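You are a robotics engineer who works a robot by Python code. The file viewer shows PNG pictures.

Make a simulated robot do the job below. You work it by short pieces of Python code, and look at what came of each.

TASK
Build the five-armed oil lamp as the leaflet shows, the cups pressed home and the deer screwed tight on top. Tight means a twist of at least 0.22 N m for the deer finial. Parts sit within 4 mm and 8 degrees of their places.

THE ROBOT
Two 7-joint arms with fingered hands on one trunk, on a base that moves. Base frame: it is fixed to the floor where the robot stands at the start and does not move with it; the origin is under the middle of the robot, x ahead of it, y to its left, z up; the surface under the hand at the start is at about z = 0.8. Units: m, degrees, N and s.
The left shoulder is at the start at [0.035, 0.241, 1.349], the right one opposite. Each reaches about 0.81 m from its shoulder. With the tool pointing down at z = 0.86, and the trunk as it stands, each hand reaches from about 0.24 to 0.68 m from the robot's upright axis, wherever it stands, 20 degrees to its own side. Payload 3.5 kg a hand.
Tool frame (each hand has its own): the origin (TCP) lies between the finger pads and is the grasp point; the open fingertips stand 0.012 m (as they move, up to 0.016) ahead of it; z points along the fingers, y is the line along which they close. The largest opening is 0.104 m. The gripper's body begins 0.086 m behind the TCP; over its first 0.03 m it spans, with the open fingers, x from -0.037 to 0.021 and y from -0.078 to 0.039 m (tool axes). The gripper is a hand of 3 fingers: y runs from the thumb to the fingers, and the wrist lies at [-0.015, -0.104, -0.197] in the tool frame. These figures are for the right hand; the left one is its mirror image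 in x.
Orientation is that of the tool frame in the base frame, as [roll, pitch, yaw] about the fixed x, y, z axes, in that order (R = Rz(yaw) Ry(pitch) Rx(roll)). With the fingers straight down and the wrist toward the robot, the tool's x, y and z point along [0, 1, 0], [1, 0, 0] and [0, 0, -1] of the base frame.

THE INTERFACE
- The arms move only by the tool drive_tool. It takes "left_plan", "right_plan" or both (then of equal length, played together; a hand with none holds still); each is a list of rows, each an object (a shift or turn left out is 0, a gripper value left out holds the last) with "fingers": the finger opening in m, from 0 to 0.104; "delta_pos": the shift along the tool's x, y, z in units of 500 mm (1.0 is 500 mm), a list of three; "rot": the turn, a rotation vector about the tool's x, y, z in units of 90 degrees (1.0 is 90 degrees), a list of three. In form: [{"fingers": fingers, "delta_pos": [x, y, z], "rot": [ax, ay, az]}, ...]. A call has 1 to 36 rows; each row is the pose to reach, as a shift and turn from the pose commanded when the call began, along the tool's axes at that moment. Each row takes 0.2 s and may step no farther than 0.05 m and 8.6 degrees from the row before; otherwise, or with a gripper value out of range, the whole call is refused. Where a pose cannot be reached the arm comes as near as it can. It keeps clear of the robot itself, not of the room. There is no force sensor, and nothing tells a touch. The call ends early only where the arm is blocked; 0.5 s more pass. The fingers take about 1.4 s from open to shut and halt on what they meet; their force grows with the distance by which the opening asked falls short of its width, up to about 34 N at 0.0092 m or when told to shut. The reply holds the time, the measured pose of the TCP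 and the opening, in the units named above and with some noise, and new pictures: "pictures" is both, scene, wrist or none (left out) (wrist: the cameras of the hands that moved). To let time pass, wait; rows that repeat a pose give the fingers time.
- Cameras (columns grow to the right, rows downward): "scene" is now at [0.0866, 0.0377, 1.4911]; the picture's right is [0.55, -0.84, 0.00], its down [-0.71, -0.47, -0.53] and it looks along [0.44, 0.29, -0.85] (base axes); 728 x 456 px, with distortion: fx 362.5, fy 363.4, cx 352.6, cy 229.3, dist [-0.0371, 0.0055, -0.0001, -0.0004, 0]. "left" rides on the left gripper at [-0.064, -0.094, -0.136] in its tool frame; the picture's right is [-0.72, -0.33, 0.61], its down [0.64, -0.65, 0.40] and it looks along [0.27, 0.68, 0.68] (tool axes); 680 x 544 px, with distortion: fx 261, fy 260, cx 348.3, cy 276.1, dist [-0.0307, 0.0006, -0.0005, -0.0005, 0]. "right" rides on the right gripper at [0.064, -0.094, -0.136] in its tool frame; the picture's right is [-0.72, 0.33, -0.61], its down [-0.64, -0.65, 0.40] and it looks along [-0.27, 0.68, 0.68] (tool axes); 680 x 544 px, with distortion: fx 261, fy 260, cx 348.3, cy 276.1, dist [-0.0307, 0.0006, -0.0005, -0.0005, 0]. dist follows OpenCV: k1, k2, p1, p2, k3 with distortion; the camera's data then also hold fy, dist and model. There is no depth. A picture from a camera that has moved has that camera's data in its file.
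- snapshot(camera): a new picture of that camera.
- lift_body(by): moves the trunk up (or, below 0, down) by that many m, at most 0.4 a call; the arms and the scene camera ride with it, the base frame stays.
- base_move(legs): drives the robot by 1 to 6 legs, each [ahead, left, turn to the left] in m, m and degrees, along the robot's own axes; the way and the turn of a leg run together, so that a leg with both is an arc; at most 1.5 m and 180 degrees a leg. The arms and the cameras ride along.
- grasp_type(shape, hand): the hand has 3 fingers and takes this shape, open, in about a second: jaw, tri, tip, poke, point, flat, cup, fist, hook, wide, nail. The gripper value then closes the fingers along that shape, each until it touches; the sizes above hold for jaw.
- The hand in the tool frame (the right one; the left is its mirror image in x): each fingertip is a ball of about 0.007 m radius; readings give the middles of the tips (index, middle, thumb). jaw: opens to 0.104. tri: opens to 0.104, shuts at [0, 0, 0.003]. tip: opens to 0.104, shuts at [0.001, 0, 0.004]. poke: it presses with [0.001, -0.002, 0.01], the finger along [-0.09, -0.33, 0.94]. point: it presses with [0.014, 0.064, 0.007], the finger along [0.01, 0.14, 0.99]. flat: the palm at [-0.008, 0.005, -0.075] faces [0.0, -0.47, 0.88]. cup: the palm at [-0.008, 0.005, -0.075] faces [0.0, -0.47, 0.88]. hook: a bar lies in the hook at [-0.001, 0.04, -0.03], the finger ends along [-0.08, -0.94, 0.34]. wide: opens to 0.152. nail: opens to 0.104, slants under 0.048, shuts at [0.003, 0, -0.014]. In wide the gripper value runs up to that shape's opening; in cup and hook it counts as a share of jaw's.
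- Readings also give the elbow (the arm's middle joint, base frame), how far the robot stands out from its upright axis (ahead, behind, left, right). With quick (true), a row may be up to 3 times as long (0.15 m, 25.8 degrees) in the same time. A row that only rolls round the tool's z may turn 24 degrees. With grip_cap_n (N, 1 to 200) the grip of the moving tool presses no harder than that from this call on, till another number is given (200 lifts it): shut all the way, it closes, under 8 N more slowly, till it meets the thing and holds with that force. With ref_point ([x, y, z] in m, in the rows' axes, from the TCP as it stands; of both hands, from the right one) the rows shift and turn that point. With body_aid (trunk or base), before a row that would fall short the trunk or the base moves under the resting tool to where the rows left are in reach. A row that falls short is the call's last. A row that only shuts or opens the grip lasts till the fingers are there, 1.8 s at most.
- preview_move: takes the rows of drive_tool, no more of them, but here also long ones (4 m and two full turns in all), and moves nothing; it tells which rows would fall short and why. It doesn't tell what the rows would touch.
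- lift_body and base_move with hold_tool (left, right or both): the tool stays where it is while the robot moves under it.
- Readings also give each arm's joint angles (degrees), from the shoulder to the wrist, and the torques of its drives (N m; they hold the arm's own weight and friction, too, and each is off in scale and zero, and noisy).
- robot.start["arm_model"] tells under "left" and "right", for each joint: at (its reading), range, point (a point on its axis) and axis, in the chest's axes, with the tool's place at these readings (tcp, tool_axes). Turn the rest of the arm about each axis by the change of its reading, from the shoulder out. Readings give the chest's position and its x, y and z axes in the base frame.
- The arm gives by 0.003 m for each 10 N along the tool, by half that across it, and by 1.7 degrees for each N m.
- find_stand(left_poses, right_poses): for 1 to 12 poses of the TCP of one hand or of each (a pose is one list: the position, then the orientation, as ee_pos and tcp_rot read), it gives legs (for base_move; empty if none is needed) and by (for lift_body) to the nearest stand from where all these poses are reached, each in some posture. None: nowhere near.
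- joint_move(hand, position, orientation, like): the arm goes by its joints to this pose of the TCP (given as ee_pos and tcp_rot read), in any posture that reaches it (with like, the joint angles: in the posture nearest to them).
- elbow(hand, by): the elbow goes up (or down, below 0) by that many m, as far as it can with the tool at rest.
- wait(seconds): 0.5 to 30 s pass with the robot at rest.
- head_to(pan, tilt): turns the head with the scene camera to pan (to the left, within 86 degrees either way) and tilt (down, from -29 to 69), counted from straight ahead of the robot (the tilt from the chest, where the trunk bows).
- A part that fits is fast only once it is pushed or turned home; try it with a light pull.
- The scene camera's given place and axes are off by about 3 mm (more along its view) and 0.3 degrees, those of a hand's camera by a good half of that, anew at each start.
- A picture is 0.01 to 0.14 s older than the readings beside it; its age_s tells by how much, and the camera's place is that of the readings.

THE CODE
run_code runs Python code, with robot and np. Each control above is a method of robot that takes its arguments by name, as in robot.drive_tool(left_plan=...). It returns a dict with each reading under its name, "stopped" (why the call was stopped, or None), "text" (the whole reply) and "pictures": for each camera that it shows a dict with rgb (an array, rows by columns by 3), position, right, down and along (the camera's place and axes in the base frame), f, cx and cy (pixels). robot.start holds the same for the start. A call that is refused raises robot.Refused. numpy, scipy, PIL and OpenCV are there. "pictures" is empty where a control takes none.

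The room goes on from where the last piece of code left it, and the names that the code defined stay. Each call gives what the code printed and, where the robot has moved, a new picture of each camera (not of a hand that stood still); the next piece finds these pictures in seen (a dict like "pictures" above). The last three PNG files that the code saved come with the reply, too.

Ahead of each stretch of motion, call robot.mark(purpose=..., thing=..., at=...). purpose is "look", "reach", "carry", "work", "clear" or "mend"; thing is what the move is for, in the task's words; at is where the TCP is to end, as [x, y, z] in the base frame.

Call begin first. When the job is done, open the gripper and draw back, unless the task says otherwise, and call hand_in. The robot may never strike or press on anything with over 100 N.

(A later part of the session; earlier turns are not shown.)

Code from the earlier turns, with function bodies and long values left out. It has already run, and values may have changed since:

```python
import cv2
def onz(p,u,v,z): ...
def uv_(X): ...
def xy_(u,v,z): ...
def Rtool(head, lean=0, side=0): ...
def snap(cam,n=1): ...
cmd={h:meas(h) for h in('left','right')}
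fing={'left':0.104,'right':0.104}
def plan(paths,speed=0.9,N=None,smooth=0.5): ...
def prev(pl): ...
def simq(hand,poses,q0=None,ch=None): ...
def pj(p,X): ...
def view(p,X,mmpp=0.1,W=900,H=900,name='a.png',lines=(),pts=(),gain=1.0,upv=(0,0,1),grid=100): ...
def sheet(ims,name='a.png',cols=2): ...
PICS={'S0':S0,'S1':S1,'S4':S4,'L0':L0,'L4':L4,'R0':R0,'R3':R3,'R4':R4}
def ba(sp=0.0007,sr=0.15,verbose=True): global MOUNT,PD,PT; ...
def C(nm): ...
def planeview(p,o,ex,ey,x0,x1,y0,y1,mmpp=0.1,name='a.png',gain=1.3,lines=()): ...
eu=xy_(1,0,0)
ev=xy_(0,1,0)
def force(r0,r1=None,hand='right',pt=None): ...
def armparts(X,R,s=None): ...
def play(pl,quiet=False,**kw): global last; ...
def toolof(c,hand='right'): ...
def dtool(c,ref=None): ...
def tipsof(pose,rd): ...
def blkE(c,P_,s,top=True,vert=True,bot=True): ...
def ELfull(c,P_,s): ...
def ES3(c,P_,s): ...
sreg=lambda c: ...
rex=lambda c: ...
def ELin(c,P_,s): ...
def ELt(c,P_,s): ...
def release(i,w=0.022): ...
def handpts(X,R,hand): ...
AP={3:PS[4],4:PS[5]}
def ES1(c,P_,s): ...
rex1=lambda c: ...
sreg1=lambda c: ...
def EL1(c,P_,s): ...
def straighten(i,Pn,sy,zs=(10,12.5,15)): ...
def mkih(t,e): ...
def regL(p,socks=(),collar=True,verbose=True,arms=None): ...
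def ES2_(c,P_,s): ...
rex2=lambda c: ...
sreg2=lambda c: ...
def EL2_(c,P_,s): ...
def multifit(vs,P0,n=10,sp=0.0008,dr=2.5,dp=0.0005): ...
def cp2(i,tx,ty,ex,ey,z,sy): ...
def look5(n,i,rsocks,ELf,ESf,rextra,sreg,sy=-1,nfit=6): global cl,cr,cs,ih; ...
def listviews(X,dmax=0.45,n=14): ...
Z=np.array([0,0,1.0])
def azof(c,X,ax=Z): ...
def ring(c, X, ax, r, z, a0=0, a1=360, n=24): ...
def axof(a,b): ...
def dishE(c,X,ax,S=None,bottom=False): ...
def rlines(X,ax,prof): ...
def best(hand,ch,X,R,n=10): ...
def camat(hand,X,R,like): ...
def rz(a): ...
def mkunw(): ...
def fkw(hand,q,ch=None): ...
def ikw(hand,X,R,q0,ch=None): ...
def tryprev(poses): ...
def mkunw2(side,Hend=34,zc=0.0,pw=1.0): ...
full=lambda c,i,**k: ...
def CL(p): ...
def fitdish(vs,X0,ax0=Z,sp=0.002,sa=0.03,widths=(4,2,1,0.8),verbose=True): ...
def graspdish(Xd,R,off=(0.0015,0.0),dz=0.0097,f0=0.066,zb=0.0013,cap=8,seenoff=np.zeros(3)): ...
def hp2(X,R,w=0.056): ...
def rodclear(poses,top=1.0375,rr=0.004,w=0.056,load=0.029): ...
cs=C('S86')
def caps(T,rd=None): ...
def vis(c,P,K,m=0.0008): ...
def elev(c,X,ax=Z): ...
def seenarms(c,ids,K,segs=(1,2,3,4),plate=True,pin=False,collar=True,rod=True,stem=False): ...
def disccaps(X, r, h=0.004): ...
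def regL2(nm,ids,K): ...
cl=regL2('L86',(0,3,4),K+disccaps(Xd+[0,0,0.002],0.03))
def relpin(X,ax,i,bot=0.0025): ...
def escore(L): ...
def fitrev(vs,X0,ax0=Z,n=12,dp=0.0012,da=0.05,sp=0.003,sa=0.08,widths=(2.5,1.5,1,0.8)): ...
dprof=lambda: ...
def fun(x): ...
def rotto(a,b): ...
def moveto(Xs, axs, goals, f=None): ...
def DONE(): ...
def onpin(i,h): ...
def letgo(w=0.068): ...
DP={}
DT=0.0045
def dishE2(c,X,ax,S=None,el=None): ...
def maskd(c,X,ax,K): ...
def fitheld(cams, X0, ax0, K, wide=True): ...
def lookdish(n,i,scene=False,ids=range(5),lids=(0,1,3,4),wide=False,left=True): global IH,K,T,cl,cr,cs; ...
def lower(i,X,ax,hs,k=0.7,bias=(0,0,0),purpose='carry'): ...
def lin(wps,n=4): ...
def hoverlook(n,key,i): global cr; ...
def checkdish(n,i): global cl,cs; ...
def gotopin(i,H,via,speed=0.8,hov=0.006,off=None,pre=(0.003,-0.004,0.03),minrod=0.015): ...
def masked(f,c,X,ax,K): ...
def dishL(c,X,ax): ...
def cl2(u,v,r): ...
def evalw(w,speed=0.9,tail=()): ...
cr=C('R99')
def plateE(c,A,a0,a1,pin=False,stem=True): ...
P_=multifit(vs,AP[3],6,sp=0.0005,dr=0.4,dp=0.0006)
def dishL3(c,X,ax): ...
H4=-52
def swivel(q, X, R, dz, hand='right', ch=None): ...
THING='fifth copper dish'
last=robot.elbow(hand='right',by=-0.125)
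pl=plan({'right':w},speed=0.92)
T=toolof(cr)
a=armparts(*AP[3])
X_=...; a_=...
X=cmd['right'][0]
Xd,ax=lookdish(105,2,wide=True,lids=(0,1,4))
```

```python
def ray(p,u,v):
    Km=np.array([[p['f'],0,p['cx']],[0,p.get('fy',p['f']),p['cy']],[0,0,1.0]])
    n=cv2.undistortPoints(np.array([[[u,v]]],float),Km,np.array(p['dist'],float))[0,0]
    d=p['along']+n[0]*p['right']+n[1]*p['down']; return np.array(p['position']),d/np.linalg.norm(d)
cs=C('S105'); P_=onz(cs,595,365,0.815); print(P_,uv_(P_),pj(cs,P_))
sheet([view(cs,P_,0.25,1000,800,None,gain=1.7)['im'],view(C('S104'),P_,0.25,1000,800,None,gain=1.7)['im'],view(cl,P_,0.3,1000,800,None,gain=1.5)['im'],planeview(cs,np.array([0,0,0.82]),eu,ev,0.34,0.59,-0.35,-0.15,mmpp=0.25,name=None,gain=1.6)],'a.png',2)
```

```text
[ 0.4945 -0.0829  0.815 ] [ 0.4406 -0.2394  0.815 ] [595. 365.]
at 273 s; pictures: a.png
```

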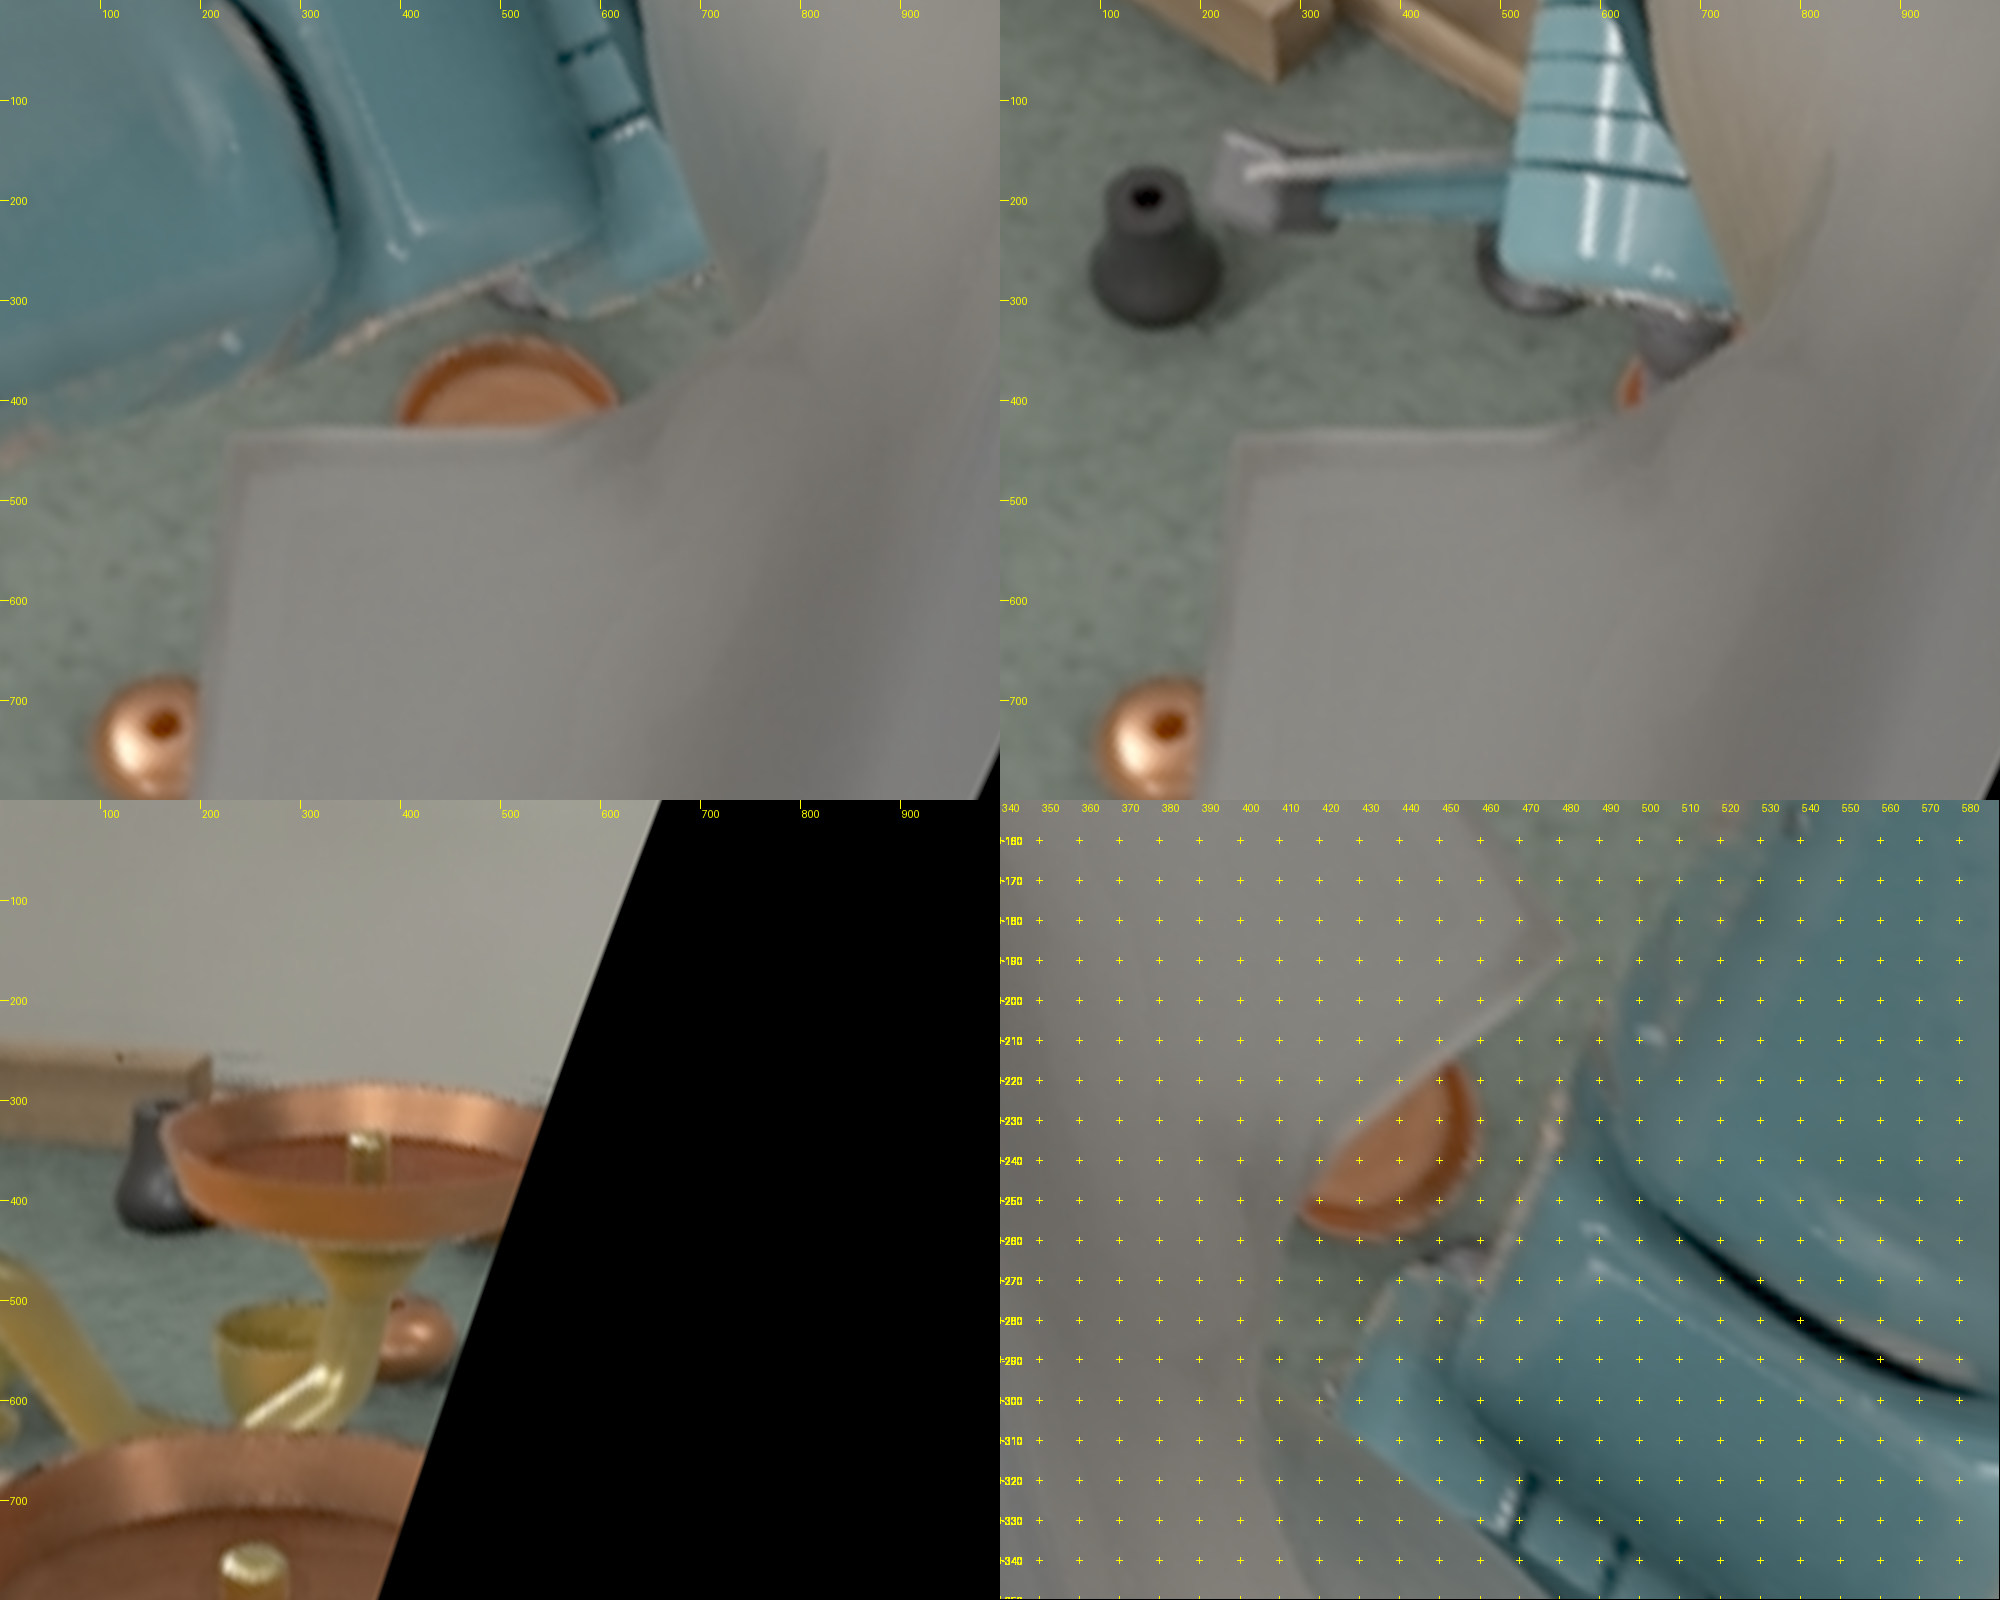

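```python
PT['d4']=np.array(xy_(0.431,-0.231,0.8128)); Xh=PT['d4']+[0,0,0.042]; X,R=cmd['right']; Hd=28
w=[(X+[0.006,-0.01,0.03],R,0.04),(np.array([0.46,0.20,0.995]),Rtool(40)),(Xh+[0.005,0.045,0.055],Rtool(Hd),0.07),(Xh,Rtool(Hd),0.072)]
pl=plan({'right':w},speed=0.9); r=prev(pl); qq=simq('right',pl['right']); print(qq[-1][0].round(0),uv_(qq[-1][2])); assert 'every row' in r['text']
robot.mark(purpose='mend',thing=THING,at=Xh.tolist()); play(pl)
PICS['R106']=snap('right',5); PICS['S106']=snap('scene',6); cr=C('R106'); Kc=caps(toolof(cr))
Xd,ax=fitheld([cr],PT['d4'],Z,Kc); print(Xd,uv_(Xd),ax,dtool(cr))
view(cr,Xd,0.16,1200,900,'a.png',gain=1.5,lines=rlines(Xd,ax,dprof()));
```

```text
13 rows; every row is in reach
right fingertips at the last pose, as now bent (base frame): [[0.498, -0.062, 0.849], [0.506, -0.077, 0.849], [0.461, -0.089, 0.85]]
[-65.  31.  27. 109.  26. -19.  31.] [ 0.1222 -0.3193  1.2306]
right pos [ 0.482  -0.0785  0.8529] meas-cmd mm [-0.7 -0.4 -1.9] rot [ 0.09  0.05 -0.1 ] w 0.0693 q [-60.2, 23.8, 32.0, 108.8, 39.3, -24.4, 9.6] tq [-4.99, 3.56, 5.22, 2.79, -0.01, 0.72, -0.04] elbow [0.1888, -0.2493, 1.2022]
t 276.0 chest [0.003, 0.1392, 1.3496] stopped None
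scores [33.4, 32.7, 32.4, 32.2, 32.1, 31.6]
[ 0.4817 -0.0776  0.8145] [ 0.4302 -0.2302  0.8145] [ 0.0174 -0.0057  0.9998] (array([-0. ,  1.4, -1.7]), array([-0.04,  0.08,  0.04]))
at 276 s; pictures: scene, right, a.png
```

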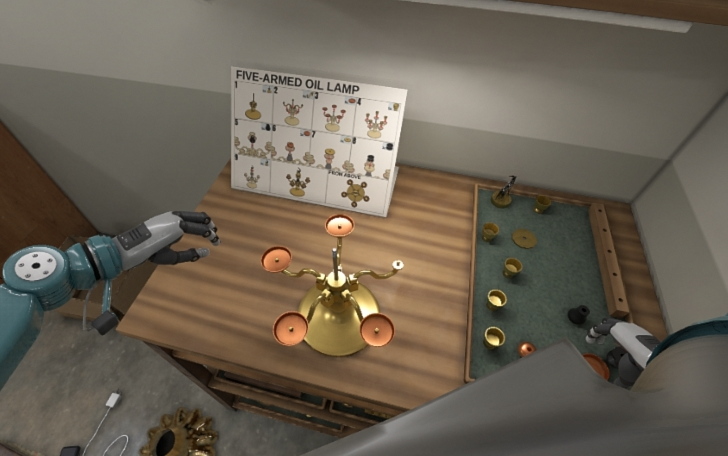

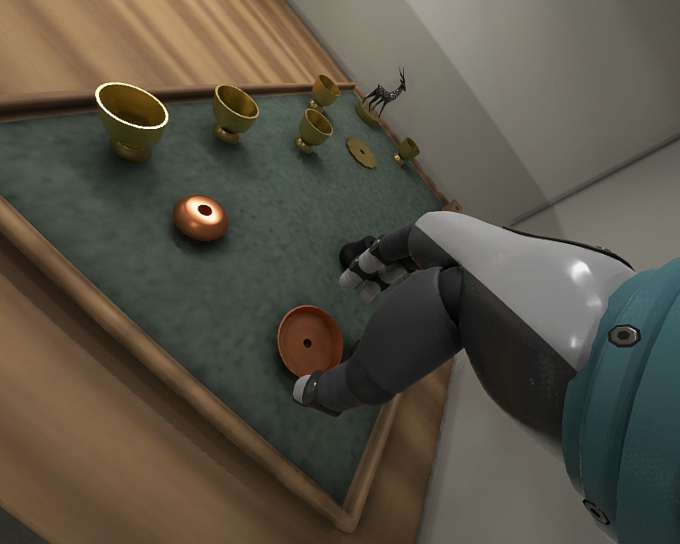

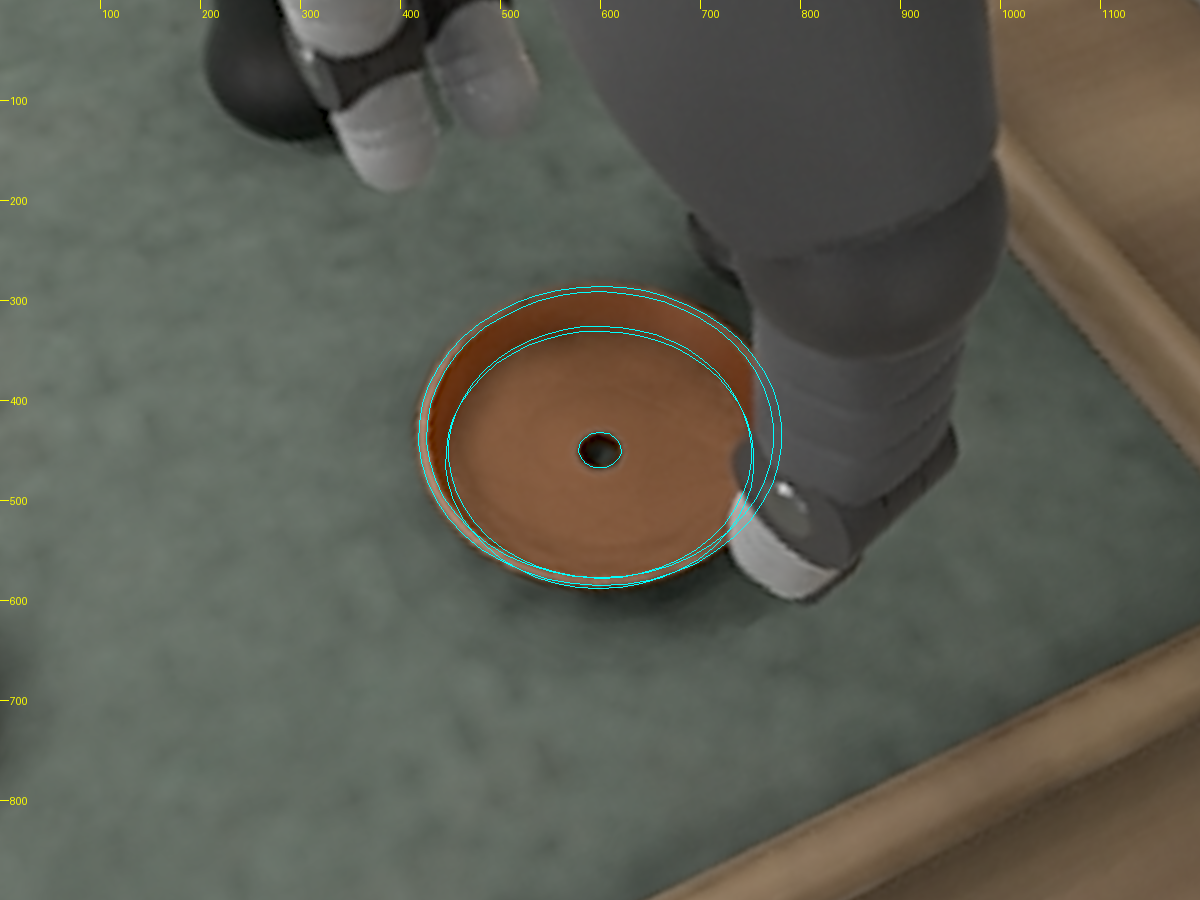

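```python
Xd,ax=fitrev([(cr,maskd(cr,Xd,Z,Kc))],Xd,n=4,dp=0.0007,da=0,sa=0.002); print(Xd); Xd=onz(cr,*pj(cr,Xd),min(Xd[2],0.8132)); print(Xd)
def graspdish(Xd,R,off=(0.0015,0.0),dz=0.0097,f0=0.066,zb=0.0013,cap=8,seenoff=np.zeros(3),purpose='reach',fc=0.03):
    Xg=Xd+R[:,0]*off[0]+R[:,1]*off[1]+[0,0,dz+zb]-seenoff
    robot.mark(purpose=purpose,thing=THING,at=Xg.tolist())
    X0=cmd['right'][0]; h=X0[2]-Xg[2]
    rows=[(Xg+[0,0,h*0.62],R,(fing['right']+f0)/2),(Xg+[0,0,h*0.25],R,f0),(Xg+[0,0,0.002],R,f0),(Xg,R,f0),(Xg,R,fc)]
    r0=last; play({'right':rows},grip_cap_n=cap); print(last['right_fingertips'],force(r0)[0])
graspdish(Xd,Rtool(Hd),dz=0.0083,cap=6,seenoff=np.array([0,0.001,0]),purpose='mend'); assert 0.04<last['right_width']<0.056
X,R=cmd['right']; robot.mark(purpose='carry',thing=THING,at=(X+[0,0,0.03]).tolist())
play({'right':[(X+[0,0,h],R,0.03) for h in(0.005,0.015,0.025,0.03)]}); print(last['right_fingertips'])
PICS['R107']=snap('right',5); cr=C('R107'); T=toolof(cr); Kc=caps(T)
X2,ax=fitheld([cr],T[0]+T[1]@np.array([-0.002,0,0.007]),Z,Kc); IH=(T[1].T@(X2-T[0]),T[1].T@ax); print('in hand',IH[0]*1000,np.degrees(IH[1][:2]))
view(cr,X2,0.1,1200,1000,'a.png',gain=1.5,lines=rlines(X2,ax,dprof()),pts=tipsof(T,last));
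```

```text
scores [33.1, 33.1, 33.0, 33.0] sd [0.25 0.06 0.36] [0.1 0.1]
[ 0.4824 -0.0776  0.8135]
[ 0.4826 -0.0776  0.8132]
right pos [ 0.4803 -0.0771  0.82  ] meas-cmd mm [-1.6  0.2 -2.8] rot [ 0.09  0.05 -0.1 ] w 0.0465 q [-56.0, 23.9, 28.0, 102.2, 38.4, -20.9, 8.0] tq [-5.0, 4.65, 5.01, 2.54, 0.09, 0.83, -0.08] elbow [0.1952, -0.2387, 1.1829]
t 278.1 chest [0.003, 0.1392, 1.3496] stopped None
[[0.0053, 0.0301, 0.0037], [-0.0107, 0.0307, 0.0041], [-0.0001, -0.0316, 0.0027]] [-0.9857 -0.8249  1.5986]
right pos [ 0.4826 -0.0762  0.8514] meas-cmd mm [ 0.7  1.1 -1.4] rot [ 0.09  0.05 -0.1 ] w 0.0456 q [-59.7, 23.6, 31.8, 108.6, 38.7, -24.5, 9.8] tq [-5.55, 3.71, 5.25, 2.67, 0.01, 0.74, -0.05] elbow [0.1891, -0.2481, 1.1984]
t 279.2 chest [0.0029, 0.1391, 1.3496] stopped None
[[0.0062, 0.029, 0.0038], [-0.0113, 0.0296, 0.0044], [-0.0001, -0.0316, 0.0027]]
scores [34.5, 32.1, 31.9, 31.7, 31.4, 31.3]
in hand [-3.3915  0.559   7.3914] [-1.6846  1.2982]
at 279 s; pictures: scene, right, a.png
```

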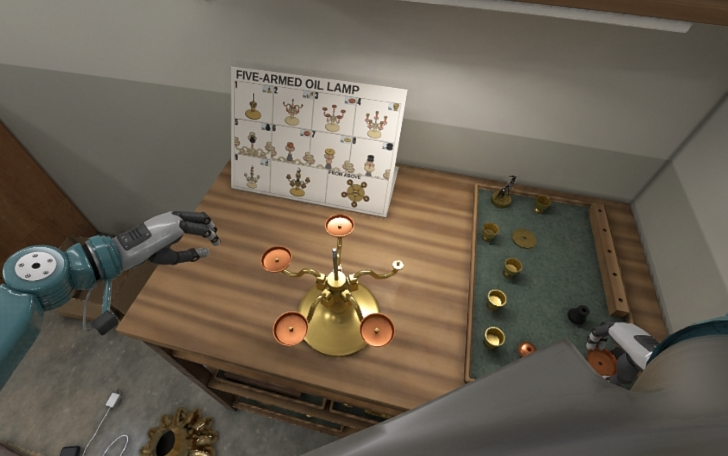

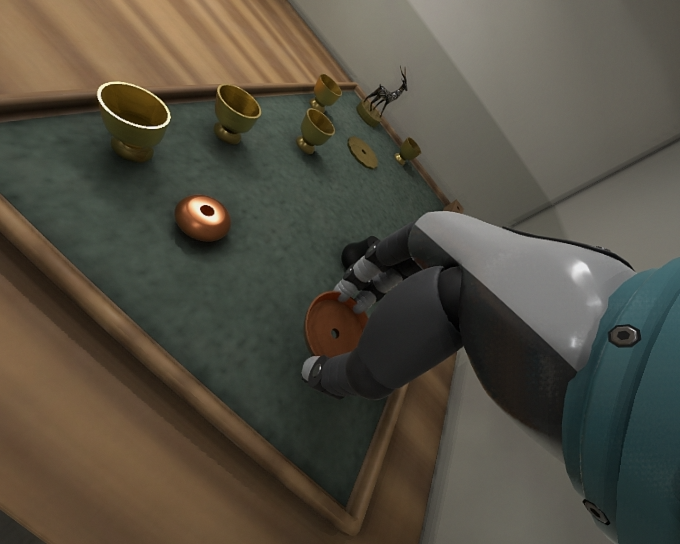

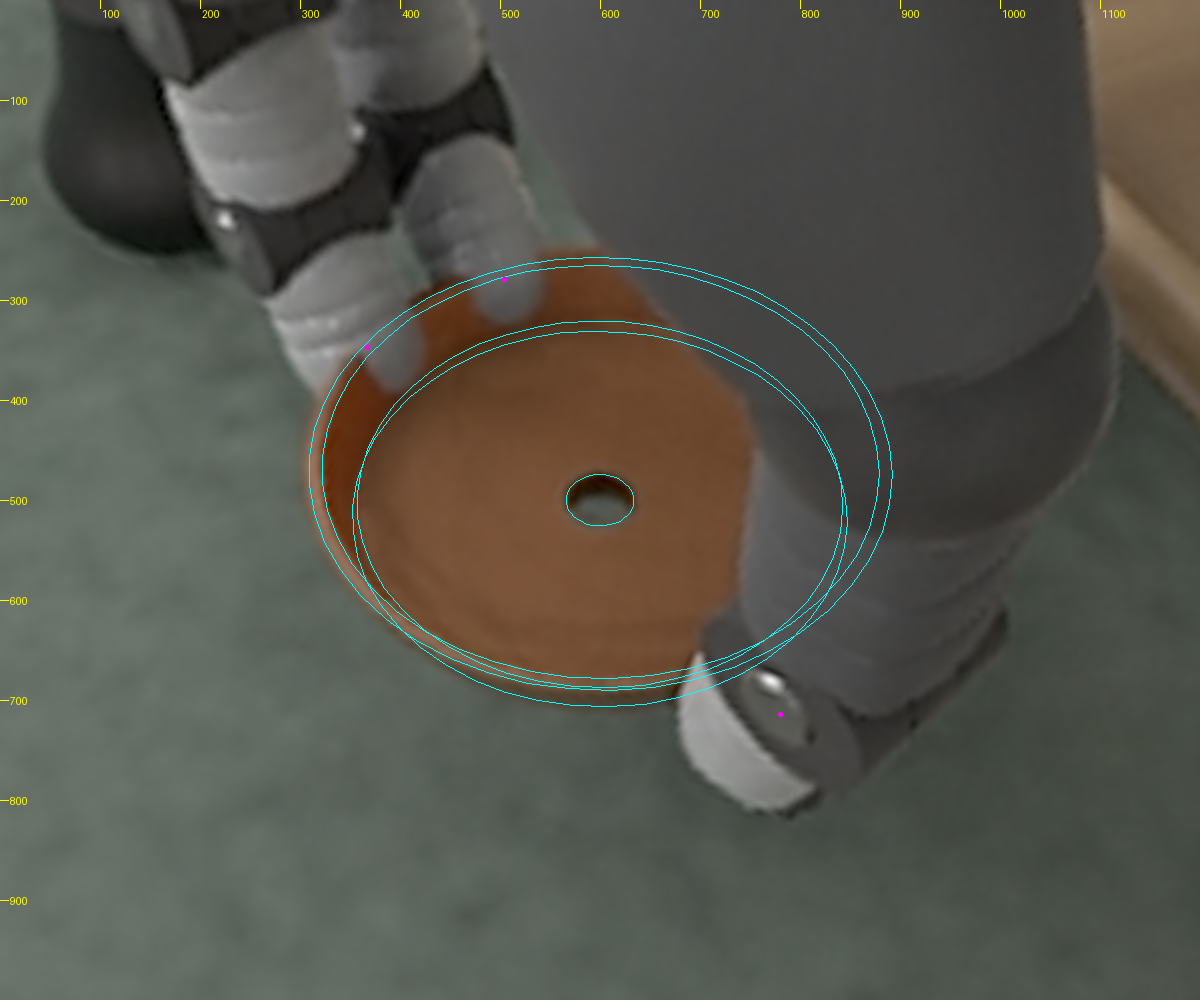

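```python
X=cmd['right'][0]
gotopin(2,48,[((0.485,0.05,0.945),Rtool(32)),((0.455,0.21,1.0),Rtool(42))],pre=(0.004,-0.01,0.03),speed=0.7,hov=0.007)
assert last['right_width']>0.038
Xd,ax=lookdish(108,2,wide=True,lids=(0,1,4))
```

```text
16 rows; every row is in reach
right fingertips at the last pose, as now bent (base frame): [[0.423, 0.336, 0.97], [0.436, 0.325, 0.971], [0.387, 0.287, 0.972]]
rod clear 0.081 end [  0.  23. -16. 129.   4. -87.  32.] [ 0.2852 -0.1346  1.0683]
right pos [0.4071 0.3108 0.975 ] meas-cmd mm [-1.7  0.9 -1.8] rot [-0.15  0.13  0.1 ] w 0.0458 q [-1.3, 14.8, -10.4, 128.1, 0.6, -87.0, 22.7] tq [4.42, 2.09, 2.74, 4.21, -0.05, 0.88, -0.07] elbow [0.273, -0.0211, 1.0557]
t 282.9 chest [0.0029, 0.139, 1.3506] stopped None
[[0.0062, 0.029, 0.0038], [-0.0113, 0.0296, 0.0044], [-0.0001, -0.0316, 0.0027]]
edge rms px 0.28 used ['186/234'] max prior dev 0.9
R108 [0.4 0.8 1. ] [-0.01 -0.01 -0.11]
seen-cmd (array([-0.8,  2.7, -2.6]), array([-0.26,  0.19,  0.21]))
edge rms px 0.25 used ['153/170'] max prior dev 0.5
L108 [ 0.4 -0.1  0.1] [-0.04 -0.01  0.01]
edge rms px 0.29 used ['176/209'] max prior dev 0.8
S108 [-1.1 -0.7  0.9] [-0.    0.07 -0.05]
scores [41.1, 40.7, 40.7, 40.6, 40.4, 40.3]
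hole bottom - pin top mm [-1.56  1.04  0.05] up 7.61 axis diff deg [0.9 0.4]
in hand [-3.   0.4  6.6] [-2.1  0.3]
at 283 s; pictures: scene, right, a.png
```

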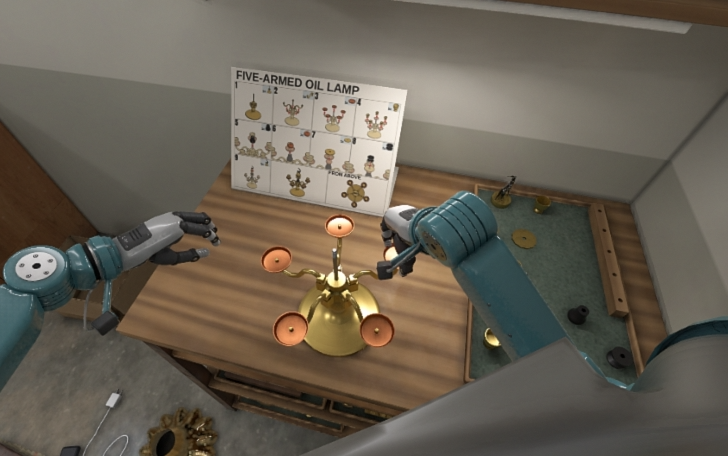

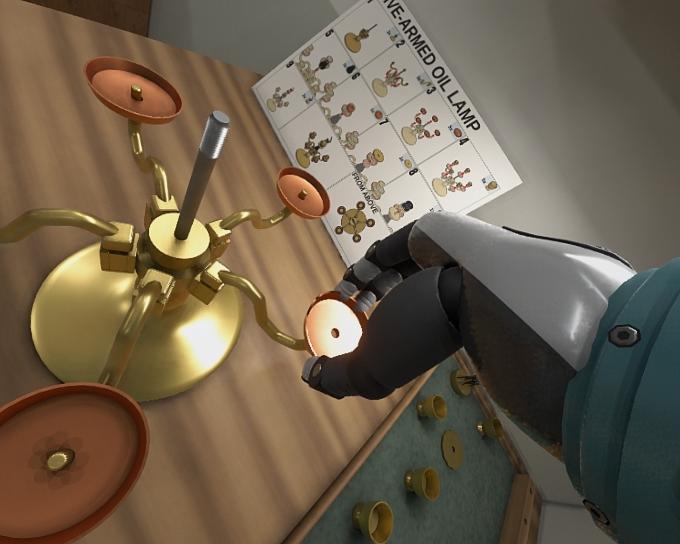

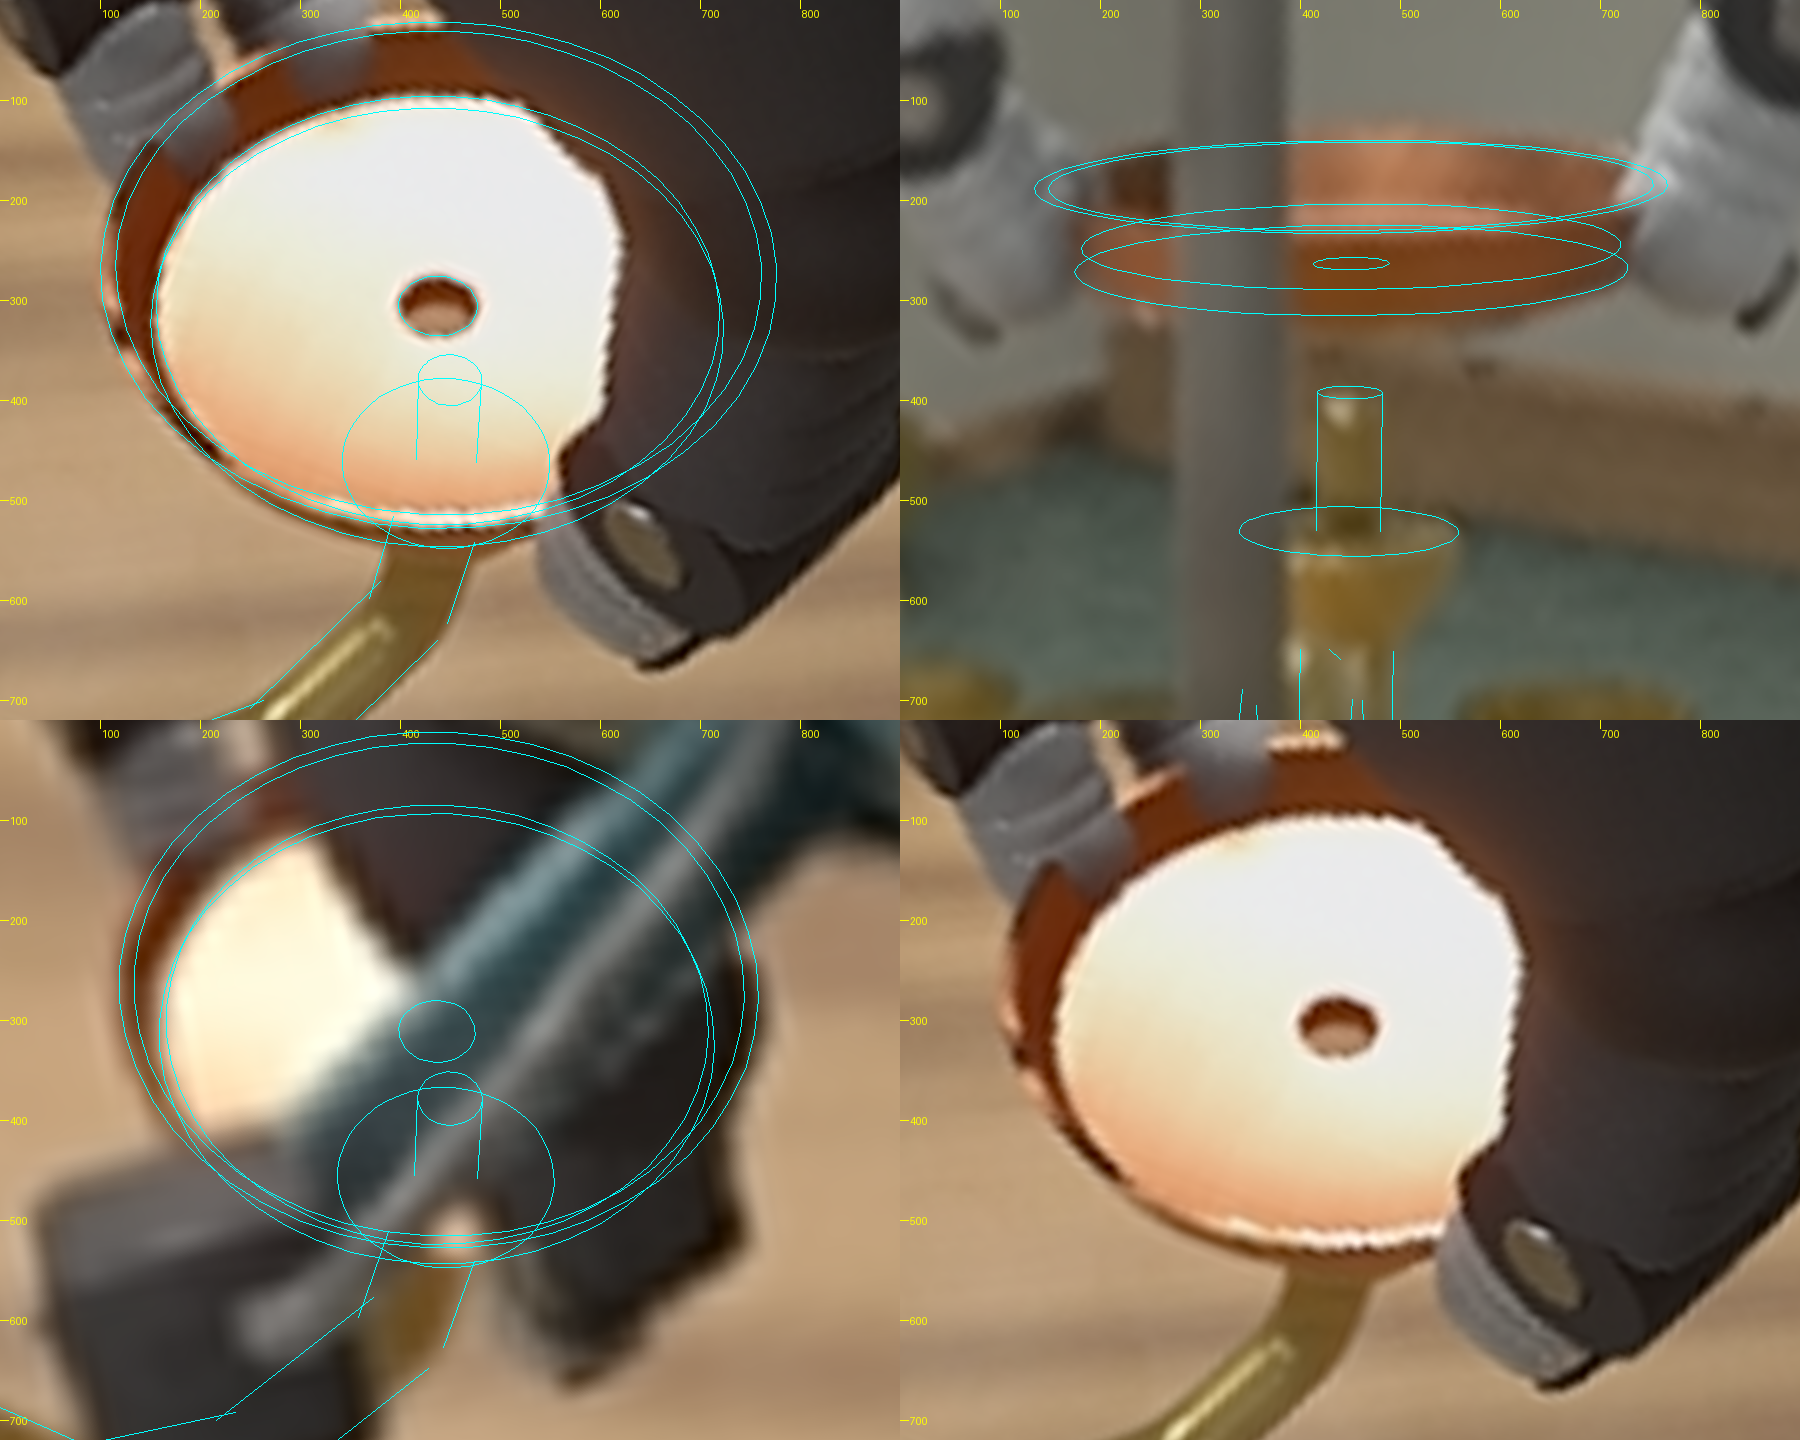

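```python
lower(2,Xd,ax,(4,1,-1,-2.2),k=0.5)
Xd,ax=lookdish(109,2,lids=(0,1,4))
```

```text
right pos [0.409  0.3098 0.965 ] meas-cmd mm [-1.   0.8 -1.9] rot [-0.05 -0.1  -0.08] w 0.045 q [-3.1, 15.1, -10.3, 127.1, -0.1, -83.6, 22.9] tq [4.03, 1.76, 2.36, 4.13, -0.17, 0.81, -0.07] elbow [0.2714, -0.0252, 1.0537]
t 284.0 chest [0.0029, 0.1391, 1.3506] stopped None
force [-0.2975  0.2342  0.3765]
edge rms px 0.27 used ['173/219'] max prior dev 1.1
R109 [-0.2  0.1  0.7] [ 0.13 -0.06 -0.1 ]
seen-cmd (array([ 0. ,  1.6, -3.2]), array([ 0.01, -0.1 ,  0.26]))
edge rms px 0.26 used ['148/170'] max prior dev 0.5
L109 [ 0.3 -0.1  0.1] [-0.03 -0.01  0.01]
edge rms px 0.31 used ['176/207'] max prior dev 0.9
S109 [-0.8 -1.2 -0.6] [-0.06  0.09  0.11]
scores [37.4, 37.4, 37.4, 37.3, 35.8, 35.3] sd [0.16 0.09 0.16] [0.2 0.4]
hole bottom - pin top mm [ 0.7  -1.42 -0.05] up -1.69 axis diff deg [2.1 0.2]
in hand [-3.2  0.1  5.6] [-3.4  1.8]
at 284 s; pictures: scene, right, a.png
```

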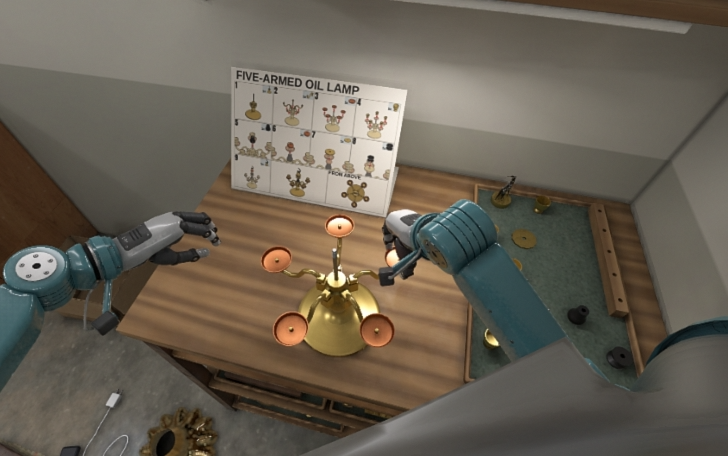

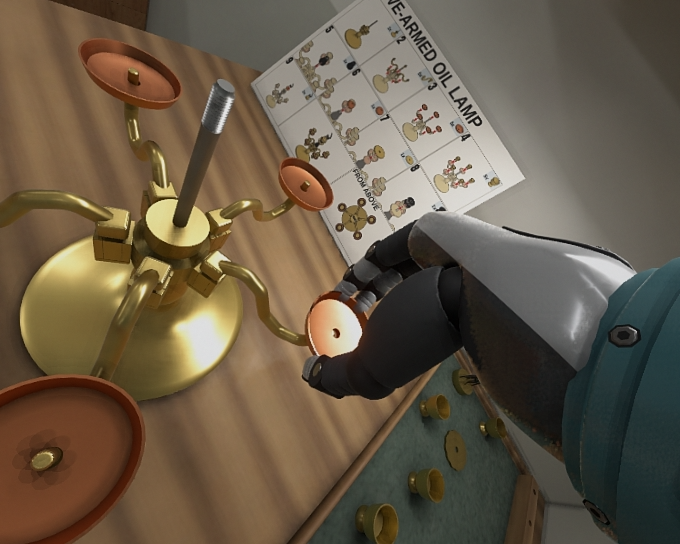

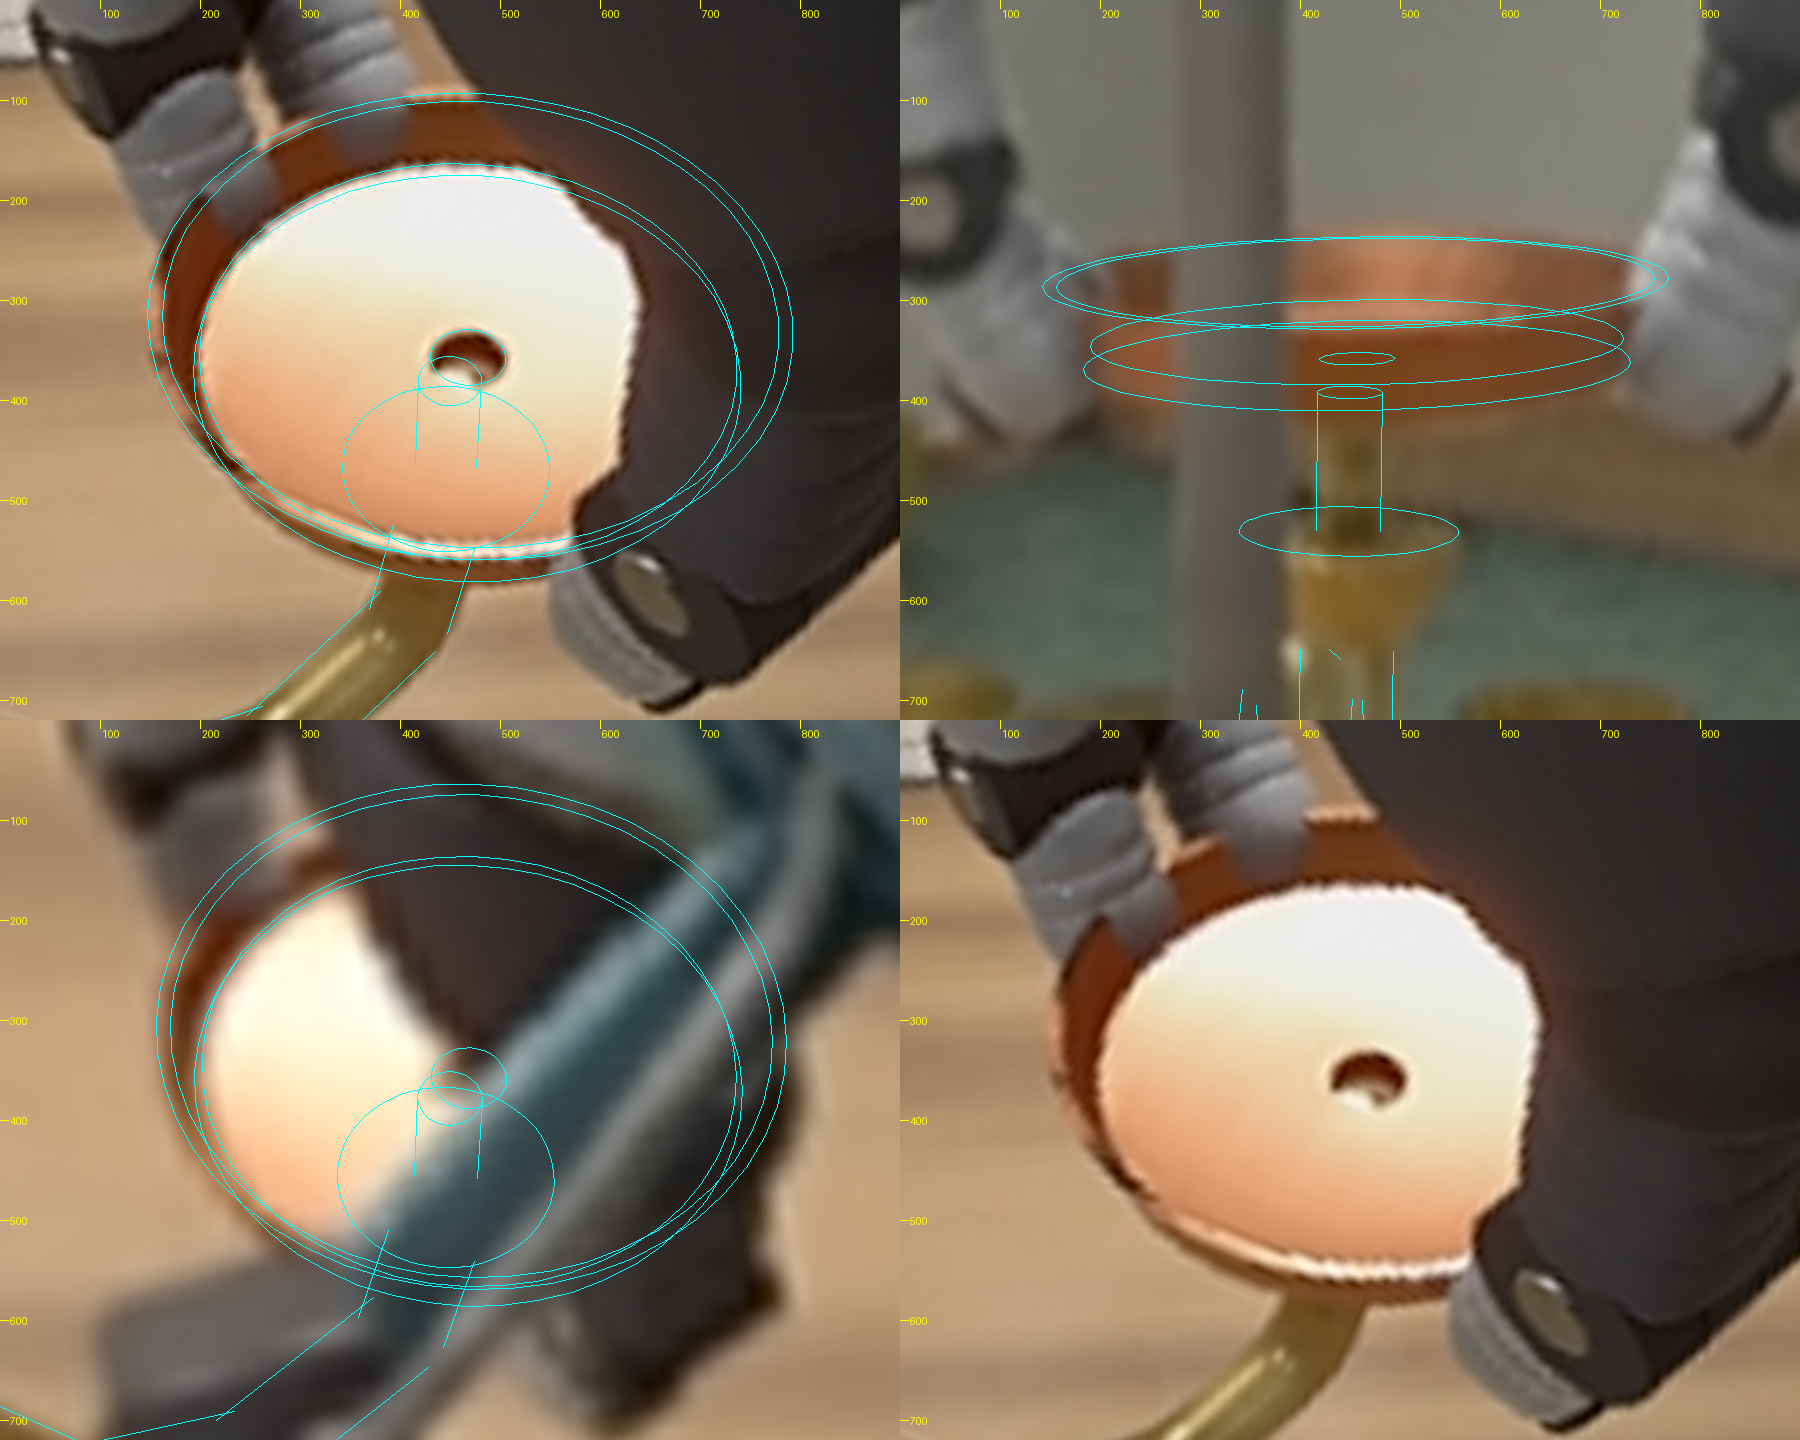

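```python
lower(2,Xd,ax,(-1.3,-1.8,-3.3,-4.6),k=0.2,bias=(0,0,0))
Xd,ax=lookdish(110,2,lids=(0,1,4))
```

```text
right pos [0.4079 0.3103 0.9618] meas-cmd mm [-1.1 -0.2 -2.2] rot [ 0.43 -0.01  0.13] w 0.0449 q [-3.4, 15.0, -10.6, 126.7, -0.8, -82.5, 23.1] tq [4.08, 2.06, 2.47, 4.38, -0.19, 0.9, -0.03] elbow [0.2698, -0.0301, 1.0539]
t 285.0 chest [0.0029, 0.1391, 1.3506] stopped None
force [-0.0591 -0.1556 -0.5823]
edge rms px 0.26 used ['175/220'] max prior dev 1.2
R110 [-1.7  1.6  1.8] [ 0.02 -0.06 -0.06]
seen-cmd (array([ 0.6,  1.3, -3.5]), array([ 0.16, -0.04,  0.23]))
edge rms px 0.25 used ['148/170'] max prior dev 0.6
L110 [ 0.5 -0.1  0.2] [-0.04 -0.02  0.  ]
edge rms px 0.30 used ['179/206'] max prior dev 0.8
S110 [-1.3 -0.5  1. ] [ 0.02  0.06 -0.1 ]
scores [39.8, 39.8, 39.8, 39.8, 39.7, 39.7] sd [0.15 0.08 0.14] [0.2 0.3]
hole bottom - pin top mm [ 0.43 -0.43 -0.02] up -4.62 axis diff deg [1.5 0.3]
in hand [-3.3  0.1  5.3] [-3.   1.8]
at 285 s; pictures: scene, right, a.png
```

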